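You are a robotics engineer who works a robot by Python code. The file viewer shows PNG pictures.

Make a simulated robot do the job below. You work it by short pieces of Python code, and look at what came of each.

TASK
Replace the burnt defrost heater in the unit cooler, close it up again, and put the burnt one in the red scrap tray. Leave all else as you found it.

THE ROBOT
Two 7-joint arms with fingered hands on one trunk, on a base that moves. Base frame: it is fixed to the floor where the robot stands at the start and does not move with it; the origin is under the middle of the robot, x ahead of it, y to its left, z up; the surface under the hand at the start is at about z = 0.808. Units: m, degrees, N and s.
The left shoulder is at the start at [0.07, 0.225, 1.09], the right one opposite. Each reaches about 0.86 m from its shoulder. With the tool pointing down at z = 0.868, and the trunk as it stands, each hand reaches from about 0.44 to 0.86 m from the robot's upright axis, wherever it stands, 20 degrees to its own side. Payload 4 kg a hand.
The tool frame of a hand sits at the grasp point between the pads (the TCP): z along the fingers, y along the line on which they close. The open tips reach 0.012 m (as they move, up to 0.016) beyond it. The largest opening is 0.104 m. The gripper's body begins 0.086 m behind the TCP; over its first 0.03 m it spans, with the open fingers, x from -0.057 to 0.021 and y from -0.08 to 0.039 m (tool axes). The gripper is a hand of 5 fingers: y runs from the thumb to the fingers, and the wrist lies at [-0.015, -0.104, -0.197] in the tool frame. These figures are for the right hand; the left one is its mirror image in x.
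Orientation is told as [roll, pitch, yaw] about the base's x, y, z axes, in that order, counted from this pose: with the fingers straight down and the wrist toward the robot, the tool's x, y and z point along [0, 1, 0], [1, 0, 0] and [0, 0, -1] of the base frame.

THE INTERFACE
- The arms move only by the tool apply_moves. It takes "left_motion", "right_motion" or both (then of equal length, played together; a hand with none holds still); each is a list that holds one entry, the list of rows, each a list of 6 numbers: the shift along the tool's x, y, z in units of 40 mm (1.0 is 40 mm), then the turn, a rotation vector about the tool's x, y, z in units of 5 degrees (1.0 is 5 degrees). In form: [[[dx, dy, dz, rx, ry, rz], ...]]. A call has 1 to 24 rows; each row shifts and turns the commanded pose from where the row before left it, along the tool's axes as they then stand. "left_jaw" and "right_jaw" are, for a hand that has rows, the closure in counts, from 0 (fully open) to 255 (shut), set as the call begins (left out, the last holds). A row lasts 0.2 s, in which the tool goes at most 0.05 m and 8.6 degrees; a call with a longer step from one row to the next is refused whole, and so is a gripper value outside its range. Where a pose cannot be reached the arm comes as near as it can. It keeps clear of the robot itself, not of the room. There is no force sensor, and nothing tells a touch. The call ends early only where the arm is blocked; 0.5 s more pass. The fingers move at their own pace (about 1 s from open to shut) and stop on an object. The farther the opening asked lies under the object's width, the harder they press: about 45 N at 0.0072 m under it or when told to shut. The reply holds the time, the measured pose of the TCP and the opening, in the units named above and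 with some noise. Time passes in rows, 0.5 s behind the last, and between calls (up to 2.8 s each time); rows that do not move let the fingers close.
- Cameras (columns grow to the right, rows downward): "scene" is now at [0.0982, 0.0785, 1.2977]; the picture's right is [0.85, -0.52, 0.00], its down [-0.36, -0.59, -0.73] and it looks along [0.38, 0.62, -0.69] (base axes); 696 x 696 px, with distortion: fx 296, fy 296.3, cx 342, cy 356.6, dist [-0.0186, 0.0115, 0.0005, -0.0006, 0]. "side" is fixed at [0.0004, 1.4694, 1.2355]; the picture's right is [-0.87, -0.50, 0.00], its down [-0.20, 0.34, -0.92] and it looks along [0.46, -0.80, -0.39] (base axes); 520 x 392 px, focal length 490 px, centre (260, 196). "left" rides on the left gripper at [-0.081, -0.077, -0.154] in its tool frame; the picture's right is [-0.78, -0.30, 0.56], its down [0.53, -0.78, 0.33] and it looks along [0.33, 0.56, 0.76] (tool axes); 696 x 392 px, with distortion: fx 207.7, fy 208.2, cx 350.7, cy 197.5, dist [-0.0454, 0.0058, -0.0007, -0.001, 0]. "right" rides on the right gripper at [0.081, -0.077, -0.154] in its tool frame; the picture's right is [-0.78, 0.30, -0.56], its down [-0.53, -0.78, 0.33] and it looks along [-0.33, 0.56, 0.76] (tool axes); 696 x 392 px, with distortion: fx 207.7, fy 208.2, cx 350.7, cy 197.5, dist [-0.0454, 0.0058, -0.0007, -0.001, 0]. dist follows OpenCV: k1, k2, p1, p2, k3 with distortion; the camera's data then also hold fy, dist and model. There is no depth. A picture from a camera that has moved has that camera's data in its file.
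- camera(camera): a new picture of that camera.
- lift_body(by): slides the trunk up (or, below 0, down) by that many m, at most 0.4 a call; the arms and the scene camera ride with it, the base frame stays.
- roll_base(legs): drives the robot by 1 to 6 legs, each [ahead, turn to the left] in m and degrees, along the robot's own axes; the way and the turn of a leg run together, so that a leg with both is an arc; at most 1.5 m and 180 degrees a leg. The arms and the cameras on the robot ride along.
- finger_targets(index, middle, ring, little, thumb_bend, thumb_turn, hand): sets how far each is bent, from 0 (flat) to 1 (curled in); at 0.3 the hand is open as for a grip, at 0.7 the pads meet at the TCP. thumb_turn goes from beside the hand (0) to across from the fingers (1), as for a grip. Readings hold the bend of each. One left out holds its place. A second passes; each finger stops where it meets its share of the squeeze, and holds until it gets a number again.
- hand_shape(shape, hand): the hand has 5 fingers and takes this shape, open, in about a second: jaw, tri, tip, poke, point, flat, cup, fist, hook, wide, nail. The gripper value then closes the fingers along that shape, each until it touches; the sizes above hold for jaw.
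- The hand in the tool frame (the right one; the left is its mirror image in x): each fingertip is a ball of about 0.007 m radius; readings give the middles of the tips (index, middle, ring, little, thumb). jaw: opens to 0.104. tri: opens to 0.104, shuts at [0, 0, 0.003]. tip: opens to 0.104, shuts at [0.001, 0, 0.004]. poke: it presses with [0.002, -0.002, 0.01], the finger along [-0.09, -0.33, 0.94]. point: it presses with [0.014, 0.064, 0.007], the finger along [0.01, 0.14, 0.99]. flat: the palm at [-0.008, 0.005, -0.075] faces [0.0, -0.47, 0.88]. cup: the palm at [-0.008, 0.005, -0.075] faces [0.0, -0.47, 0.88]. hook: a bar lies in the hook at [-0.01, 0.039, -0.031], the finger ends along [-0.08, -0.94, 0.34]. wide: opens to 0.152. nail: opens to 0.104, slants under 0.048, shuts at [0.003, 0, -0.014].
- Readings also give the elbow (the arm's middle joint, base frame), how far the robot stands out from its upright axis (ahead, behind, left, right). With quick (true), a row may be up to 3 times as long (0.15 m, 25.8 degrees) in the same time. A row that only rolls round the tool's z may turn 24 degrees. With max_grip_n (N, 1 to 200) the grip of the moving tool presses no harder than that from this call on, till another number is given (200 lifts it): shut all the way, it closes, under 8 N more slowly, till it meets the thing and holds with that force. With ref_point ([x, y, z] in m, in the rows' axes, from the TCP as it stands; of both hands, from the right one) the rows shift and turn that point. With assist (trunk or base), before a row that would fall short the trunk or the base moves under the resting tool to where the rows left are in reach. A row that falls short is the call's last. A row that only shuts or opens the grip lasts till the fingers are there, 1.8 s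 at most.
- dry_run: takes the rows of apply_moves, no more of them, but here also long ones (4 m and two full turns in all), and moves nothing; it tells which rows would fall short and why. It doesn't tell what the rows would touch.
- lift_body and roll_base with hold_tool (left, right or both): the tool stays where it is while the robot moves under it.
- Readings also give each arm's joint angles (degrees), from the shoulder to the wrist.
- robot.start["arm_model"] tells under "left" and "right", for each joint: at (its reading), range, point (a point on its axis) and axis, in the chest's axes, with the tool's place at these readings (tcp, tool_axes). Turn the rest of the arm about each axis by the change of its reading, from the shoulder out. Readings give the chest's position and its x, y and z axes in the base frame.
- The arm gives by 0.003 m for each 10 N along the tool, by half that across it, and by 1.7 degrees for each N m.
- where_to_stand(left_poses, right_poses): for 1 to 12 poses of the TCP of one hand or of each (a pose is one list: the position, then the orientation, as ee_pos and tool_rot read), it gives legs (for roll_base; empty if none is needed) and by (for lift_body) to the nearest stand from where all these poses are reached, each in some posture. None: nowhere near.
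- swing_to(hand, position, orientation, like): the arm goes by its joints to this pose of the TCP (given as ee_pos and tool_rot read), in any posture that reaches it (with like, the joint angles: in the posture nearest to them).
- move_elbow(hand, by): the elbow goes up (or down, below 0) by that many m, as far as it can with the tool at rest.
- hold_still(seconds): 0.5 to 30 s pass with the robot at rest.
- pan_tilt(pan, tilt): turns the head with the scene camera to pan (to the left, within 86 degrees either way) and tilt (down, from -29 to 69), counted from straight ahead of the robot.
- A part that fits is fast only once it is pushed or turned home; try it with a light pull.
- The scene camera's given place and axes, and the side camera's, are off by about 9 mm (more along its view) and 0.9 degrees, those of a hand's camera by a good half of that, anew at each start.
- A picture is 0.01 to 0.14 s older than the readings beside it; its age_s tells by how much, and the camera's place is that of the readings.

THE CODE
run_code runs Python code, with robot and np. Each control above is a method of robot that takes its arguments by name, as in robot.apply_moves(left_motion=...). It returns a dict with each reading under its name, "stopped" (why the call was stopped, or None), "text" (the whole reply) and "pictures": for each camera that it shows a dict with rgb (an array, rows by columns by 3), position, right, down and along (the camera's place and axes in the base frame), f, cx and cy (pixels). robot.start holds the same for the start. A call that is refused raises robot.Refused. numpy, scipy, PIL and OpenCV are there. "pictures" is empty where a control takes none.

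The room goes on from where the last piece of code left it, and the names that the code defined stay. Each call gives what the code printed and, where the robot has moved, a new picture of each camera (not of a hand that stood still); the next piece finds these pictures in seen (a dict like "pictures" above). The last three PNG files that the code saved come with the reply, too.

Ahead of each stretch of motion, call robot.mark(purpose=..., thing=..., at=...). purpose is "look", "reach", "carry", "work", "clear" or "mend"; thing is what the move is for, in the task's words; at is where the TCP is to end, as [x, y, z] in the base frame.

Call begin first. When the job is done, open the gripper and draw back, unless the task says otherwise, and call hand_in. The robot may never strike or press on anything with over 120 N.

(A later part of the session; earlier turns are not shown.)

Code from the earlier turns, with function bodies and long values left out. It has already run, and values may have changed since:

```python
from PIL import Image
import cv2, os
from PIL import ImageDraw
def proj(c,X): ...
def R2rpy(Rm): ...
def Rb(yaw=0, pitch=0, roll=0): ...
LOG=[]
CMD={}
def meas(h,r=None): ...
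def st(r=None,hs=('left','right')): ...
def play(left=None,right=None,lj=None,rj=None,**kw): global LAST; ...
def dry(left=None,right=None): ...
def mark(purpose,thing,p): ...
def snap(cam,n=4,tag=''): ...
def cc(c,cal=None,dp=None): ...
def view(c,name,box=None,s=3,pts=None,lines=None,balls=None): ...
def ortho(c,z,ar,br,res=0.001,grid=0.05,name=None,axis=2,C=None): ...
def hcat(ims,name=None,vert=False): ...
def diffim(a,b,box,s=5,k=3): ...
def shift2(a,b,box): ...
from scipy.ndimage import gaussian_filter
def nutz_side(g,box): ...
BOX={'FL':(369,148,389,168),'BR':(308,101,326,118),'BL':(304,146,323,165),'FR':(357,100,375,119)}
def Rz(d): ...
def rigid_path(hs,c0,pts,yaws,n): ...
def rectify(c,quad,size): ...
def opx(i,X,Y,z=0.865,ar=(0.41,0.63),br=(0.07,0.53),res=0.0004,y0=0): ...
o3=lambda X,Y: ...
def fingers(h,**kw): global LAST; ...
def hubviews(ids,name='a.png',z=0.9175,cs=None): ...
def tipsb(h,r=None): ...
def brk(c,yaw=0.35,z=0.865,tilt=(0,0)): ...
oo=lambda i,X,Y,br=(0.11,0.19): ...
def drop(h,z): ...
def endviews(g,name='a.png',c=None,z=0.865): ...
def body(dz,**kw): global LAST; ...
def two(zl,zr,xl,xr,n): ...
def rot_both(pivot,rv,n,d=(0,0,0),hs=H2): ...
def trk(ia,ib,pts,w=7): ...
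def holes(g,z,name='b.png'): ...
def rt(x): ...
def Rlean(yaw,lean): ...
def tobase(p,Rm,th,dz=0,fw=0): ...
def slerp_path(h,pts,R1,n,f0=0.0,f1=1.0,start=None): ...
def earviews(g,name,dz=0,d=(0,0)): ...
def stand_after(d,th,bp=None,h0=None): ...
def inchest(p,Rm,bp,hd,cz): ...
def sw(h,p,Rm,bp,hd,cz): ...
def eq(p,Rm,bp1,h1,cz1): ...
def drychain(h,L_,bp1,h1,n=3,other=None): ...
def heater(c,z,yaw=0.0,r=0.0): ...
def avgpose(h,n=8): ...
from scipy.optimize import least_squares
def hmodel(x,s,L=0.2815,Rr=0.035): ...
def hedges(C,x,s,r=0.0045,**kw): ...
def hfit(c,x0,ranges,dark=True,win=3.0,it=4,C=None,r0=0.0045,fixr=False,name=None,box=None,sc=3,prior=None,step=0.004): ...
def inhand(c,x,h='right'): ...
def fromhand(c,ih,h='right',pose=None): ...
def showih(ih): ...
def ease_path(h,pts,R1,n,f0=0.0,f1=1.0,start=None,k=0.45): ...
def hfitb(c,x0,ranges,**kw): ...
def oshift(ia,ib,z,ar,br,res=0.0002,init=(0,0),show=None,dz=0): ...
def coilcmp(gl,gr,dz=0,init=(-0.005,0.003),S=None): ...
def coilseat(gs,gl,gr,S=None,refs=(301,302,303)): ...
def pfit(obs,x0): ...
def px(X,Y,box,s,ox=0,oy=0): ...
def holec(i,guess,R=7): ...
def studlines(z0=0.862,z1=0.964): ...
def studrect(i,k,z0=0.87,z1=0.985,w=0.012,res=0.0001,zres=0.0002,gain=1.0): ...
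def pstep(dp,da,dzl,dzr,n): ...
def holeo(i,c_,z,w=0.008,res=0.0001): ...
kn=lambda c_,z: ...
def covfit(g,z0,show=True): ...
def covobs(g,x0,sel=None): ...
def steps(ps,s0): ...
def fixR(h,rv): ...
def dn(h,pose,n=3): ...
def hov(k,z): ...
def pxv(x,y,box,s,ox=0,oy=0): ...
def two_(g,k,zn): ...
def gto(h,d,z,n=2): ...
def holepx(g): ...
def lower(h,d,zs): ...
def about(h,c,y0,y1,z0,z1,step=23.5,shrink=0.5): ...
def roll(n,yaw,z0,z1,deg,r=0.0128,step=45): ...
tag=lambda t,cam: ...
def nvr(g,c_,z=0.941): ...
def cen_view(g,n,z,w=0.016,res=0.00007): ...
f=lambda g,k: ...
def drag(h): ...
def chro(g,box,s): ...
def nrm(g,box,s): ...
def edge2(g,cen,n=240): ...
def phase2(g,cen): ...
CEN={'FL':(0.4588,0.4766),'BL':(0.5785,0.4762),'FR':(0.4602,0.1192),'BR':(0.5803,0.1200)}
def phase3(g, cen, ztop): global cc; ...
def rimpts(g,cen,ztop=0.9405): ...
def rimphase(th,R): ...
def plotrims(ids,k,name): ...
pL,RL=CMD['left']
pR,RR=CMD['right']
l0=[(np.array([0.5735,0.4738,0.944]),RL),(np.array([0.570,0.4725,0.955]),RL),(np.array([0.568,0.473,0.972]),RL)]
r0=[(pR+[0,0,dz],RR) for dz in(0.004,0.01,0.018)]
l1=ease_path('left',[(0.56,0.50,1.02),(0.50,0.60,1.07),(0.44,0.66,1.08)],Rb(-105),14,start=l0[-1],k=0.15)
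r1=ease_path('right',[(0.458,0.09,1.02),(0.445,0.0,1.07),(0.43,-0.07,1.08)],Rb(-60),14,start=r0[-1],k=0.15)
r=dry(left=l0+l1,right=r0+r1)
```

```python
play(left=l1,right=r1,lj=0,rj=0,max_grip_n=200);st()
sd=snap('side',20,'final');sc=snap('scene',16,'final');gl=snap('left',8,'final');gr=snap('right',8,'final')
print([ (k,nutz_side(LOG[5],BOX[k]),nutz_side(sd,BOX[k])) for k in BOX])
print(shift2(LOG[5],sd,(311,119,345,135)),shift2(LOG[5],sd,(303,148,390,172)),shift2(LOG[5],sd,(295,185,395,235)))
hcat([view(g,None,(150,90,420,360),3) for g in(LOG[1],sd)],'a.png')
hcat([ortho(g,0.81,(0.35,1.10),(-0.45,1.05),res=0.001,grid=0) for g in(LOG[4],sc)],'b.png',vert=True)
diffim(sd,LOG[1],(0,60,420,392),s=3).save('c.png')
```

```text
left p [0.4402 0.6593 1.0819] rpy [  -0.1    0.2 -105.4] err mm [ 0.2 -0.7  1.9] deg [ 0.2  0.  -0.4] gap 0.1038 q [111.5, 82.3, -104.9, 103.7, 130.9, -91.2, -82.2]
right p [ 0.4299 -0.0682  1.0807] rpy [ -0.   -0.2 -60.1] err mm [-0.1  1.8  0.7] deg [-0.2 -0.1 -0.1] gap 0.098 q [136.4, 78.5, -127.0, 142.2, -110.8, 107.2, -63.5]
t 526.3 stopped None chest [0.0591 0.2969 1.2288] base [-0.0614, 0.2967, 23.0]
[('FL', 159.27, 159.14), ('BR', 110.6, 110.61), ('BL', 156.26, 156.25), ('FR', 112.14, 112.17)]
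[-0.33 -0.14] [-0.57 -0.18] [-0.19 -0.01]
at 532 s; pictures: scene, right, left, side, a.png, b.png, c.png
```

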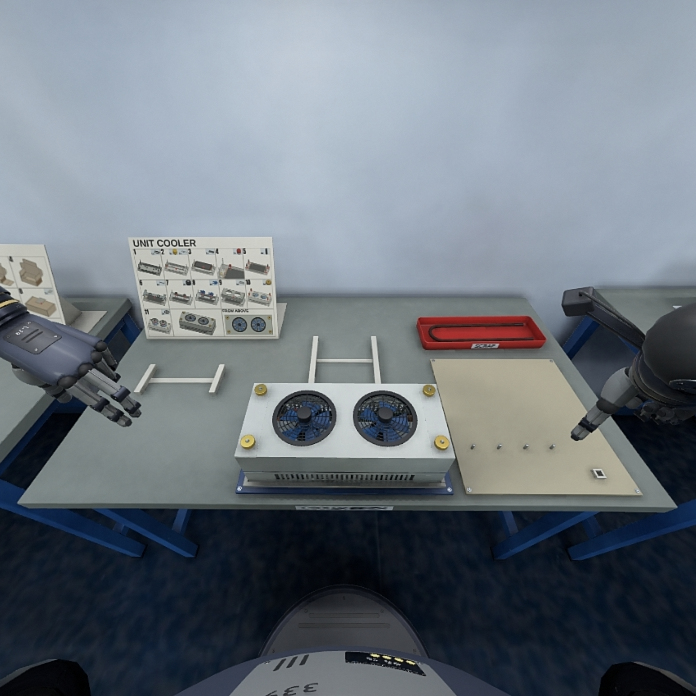

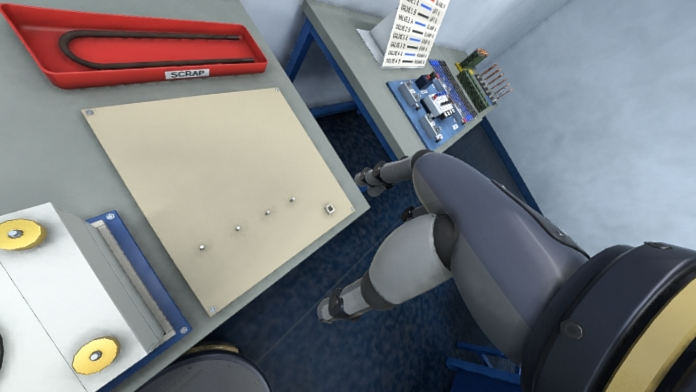

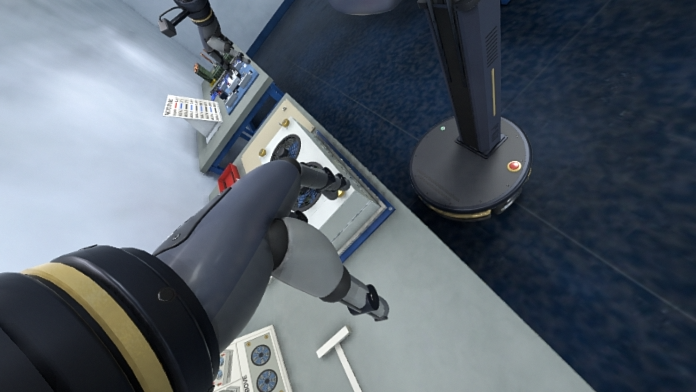

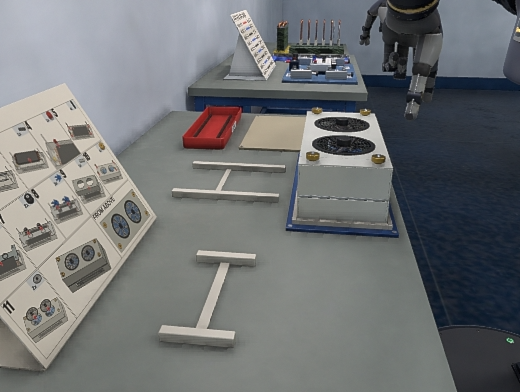

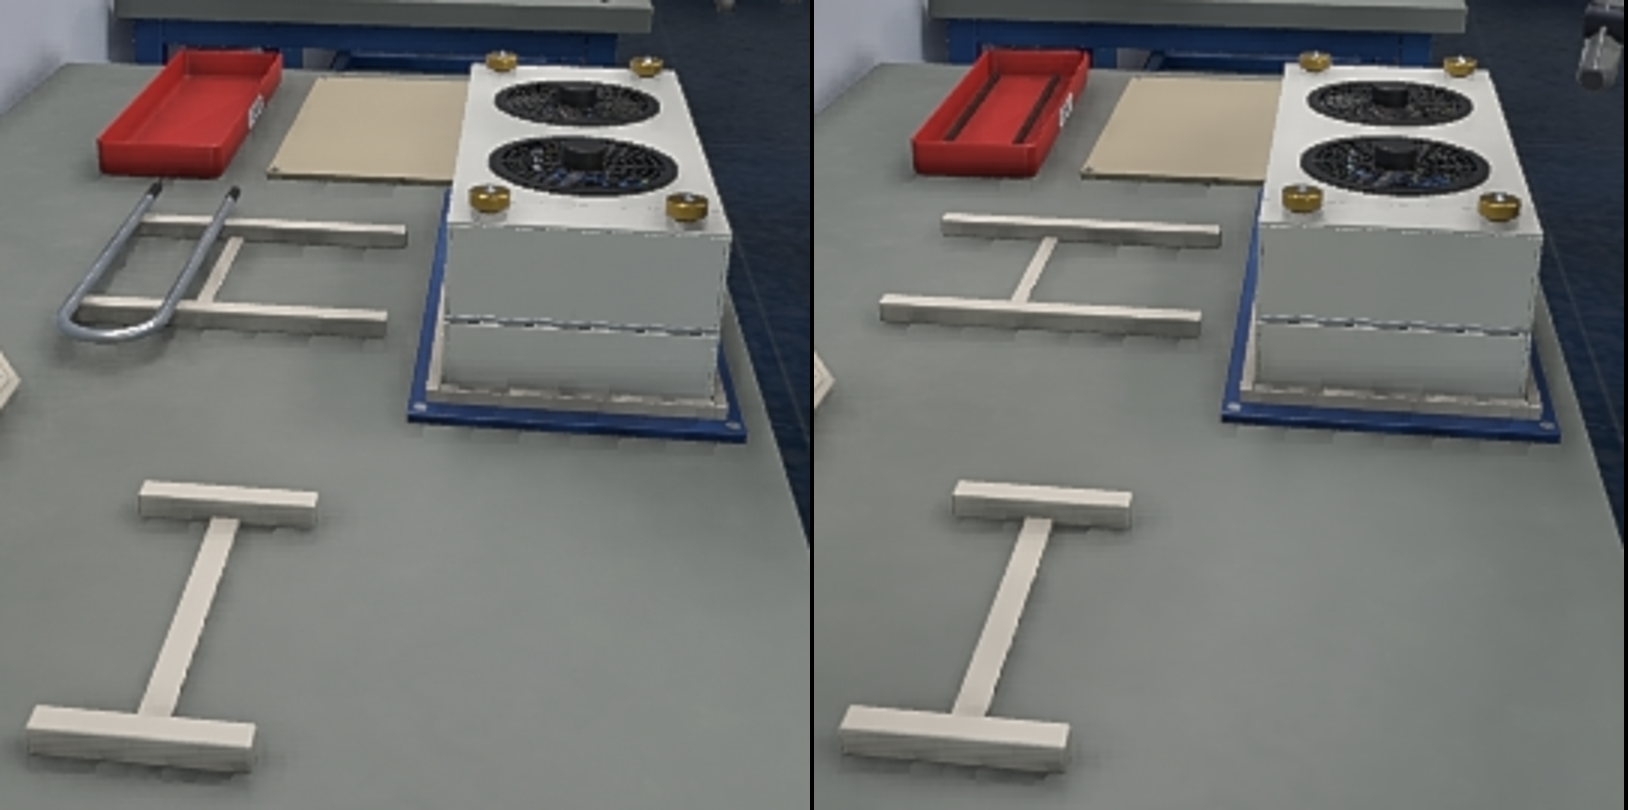

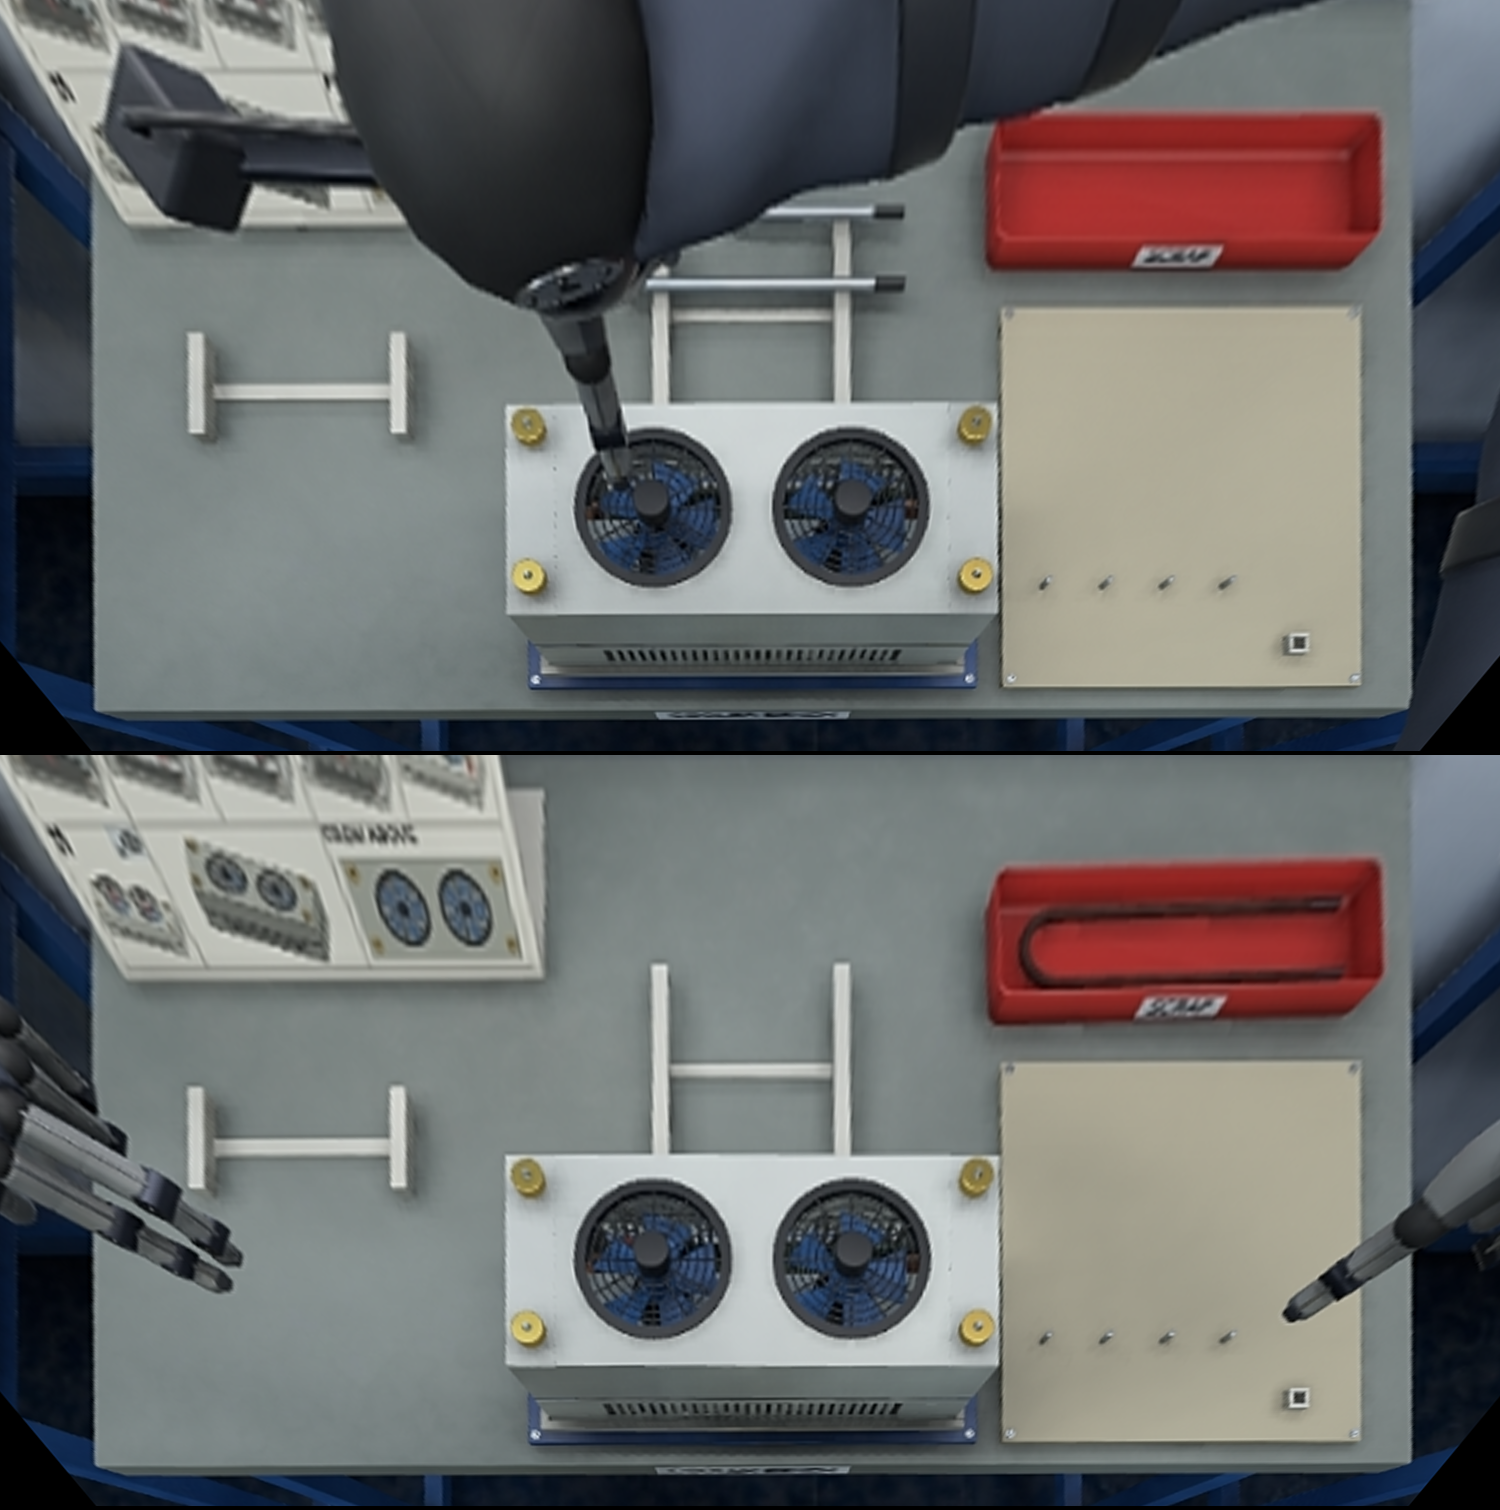

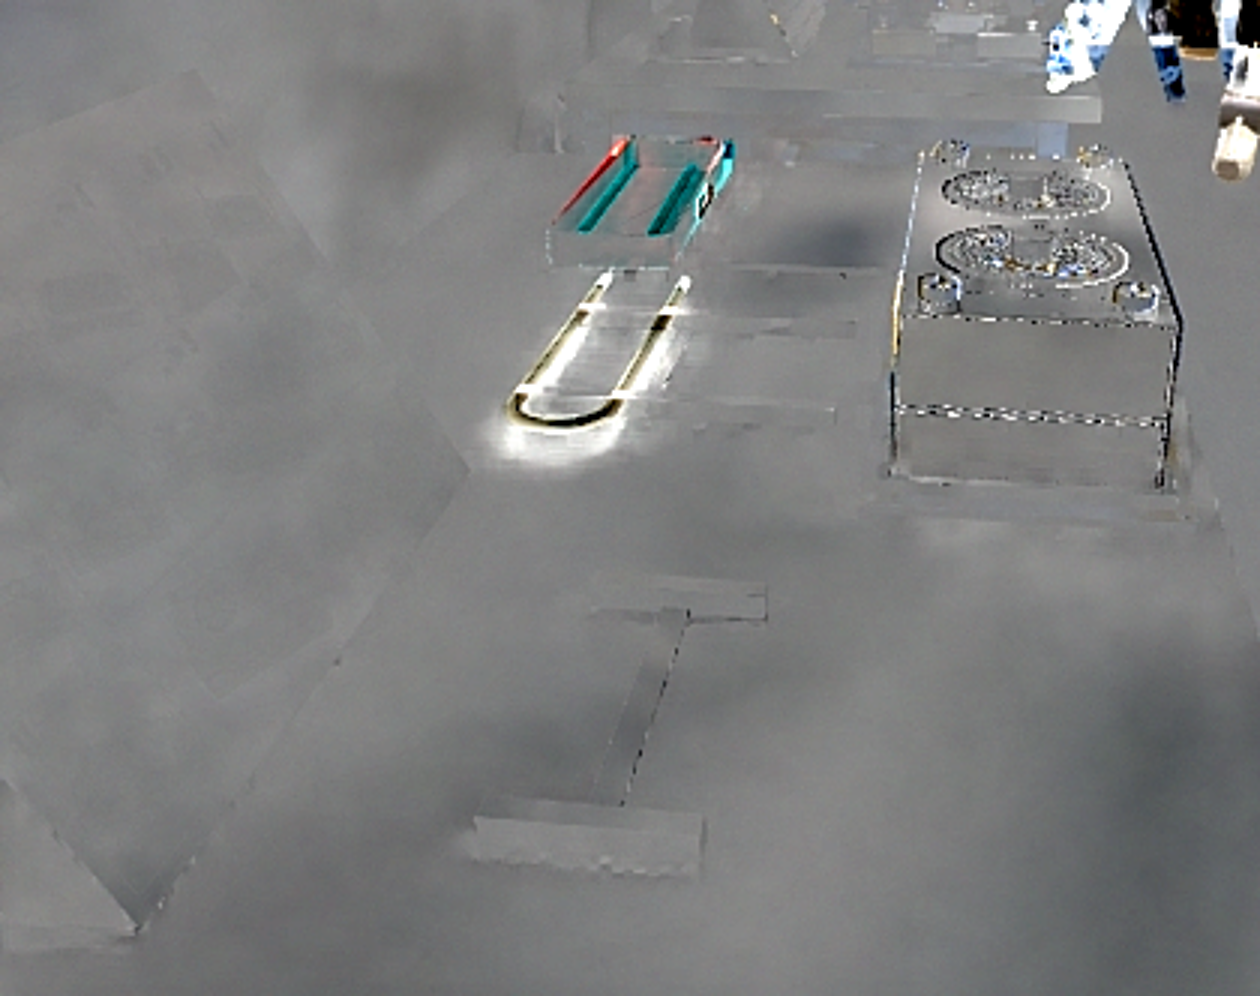

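```python
hcat([ortho(g,0.92,(0.43,0.61),(0.09,0.51),res=0.0003,grid=0) for g in(LOG[123],sc)],'a.png',vert=True)
hcat([ortho(g,0.83,(0.78,1.0),(-0.36,0.10),res=0.0004,grid=0.02) for g in(LOG[4],sc)],'b.png',vert=True)
```

```text
at 532 s; pictures: a.png, b.png
```

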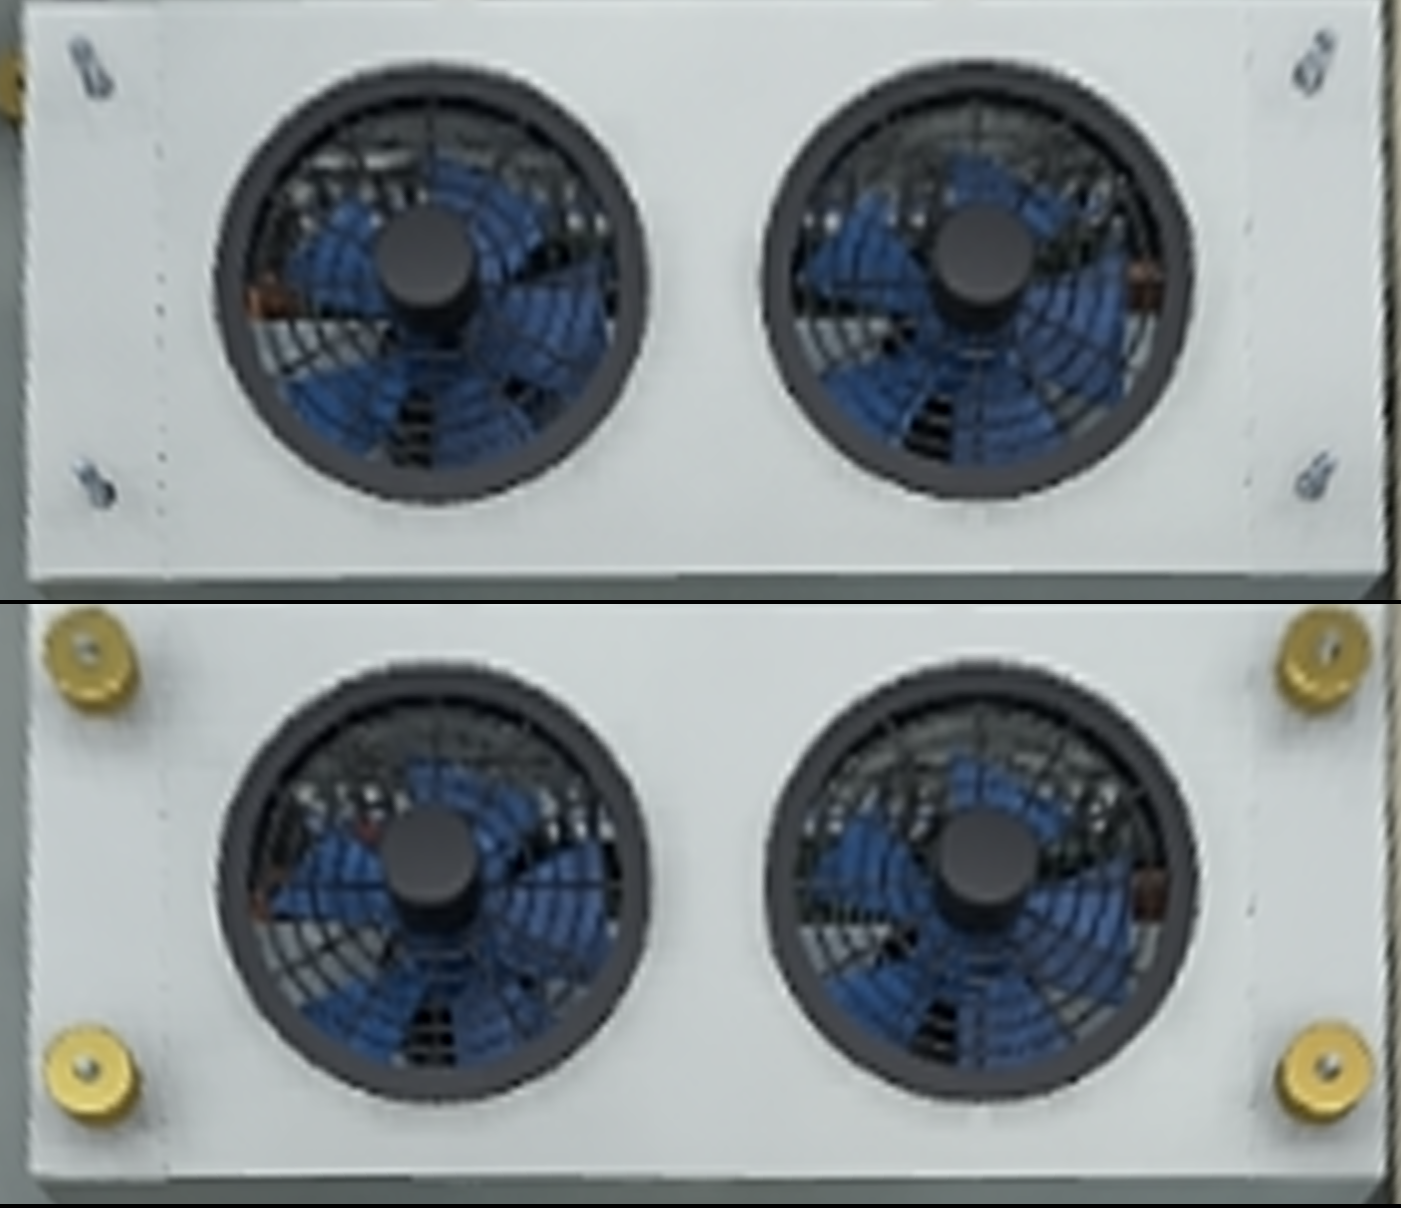

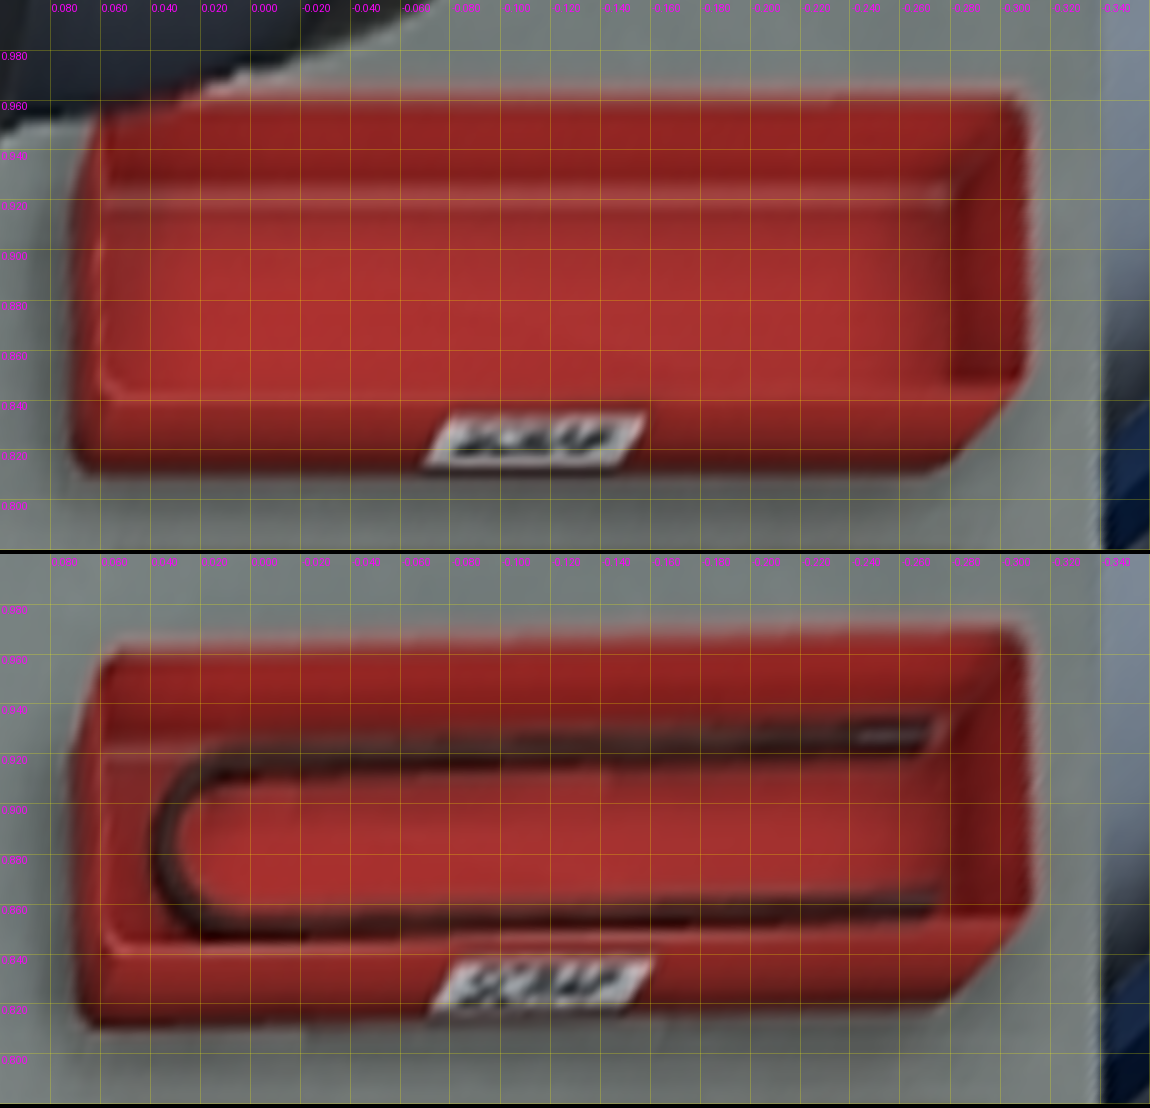

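```python
for g in LOG:
    if g['cam']=='scene' and 135<g['id']<515:
        im=np.array(ortho(g,0.875,(0.45,0.60),(0.30,0.48),res=0.001,grid=0)).astype(float)
        m=(im[...,0]>90)&(im[...,0]>2.4*im[...,1])&(im[...,0]>2.2*im[...,2])&(abs(im[...,1]-im[...,2])<12)
        if m.sum()>30:
            y,x=np.nonzero(m);print(g['id'],g['tag'],g['r']['t'],m.sum(),round(0.60-np.median(y)*0.001,3),round(0.48-np.median(x)*0.001,3))
```

```text
279 bracket over rest 285.5 33 0.564 0.409
283 bracket just over rest 287.3 60 0.563 0.409
287 bracket eased 289.4 56 0.562 0.409
291 bracket on rest 290.5 67 0.563 0.409
295 coil 290.5 63 0.563 0.41
430  383.1 55 0.564 0.408
434  386.4 56 0.564 0.408
441  389.2 50 0.564 0.407
445  390.9 43 0.558 0.407
at 532 s; pictures: none, as the robot has not moved
```

Request:
hand_in()

```text
Handed in.
```

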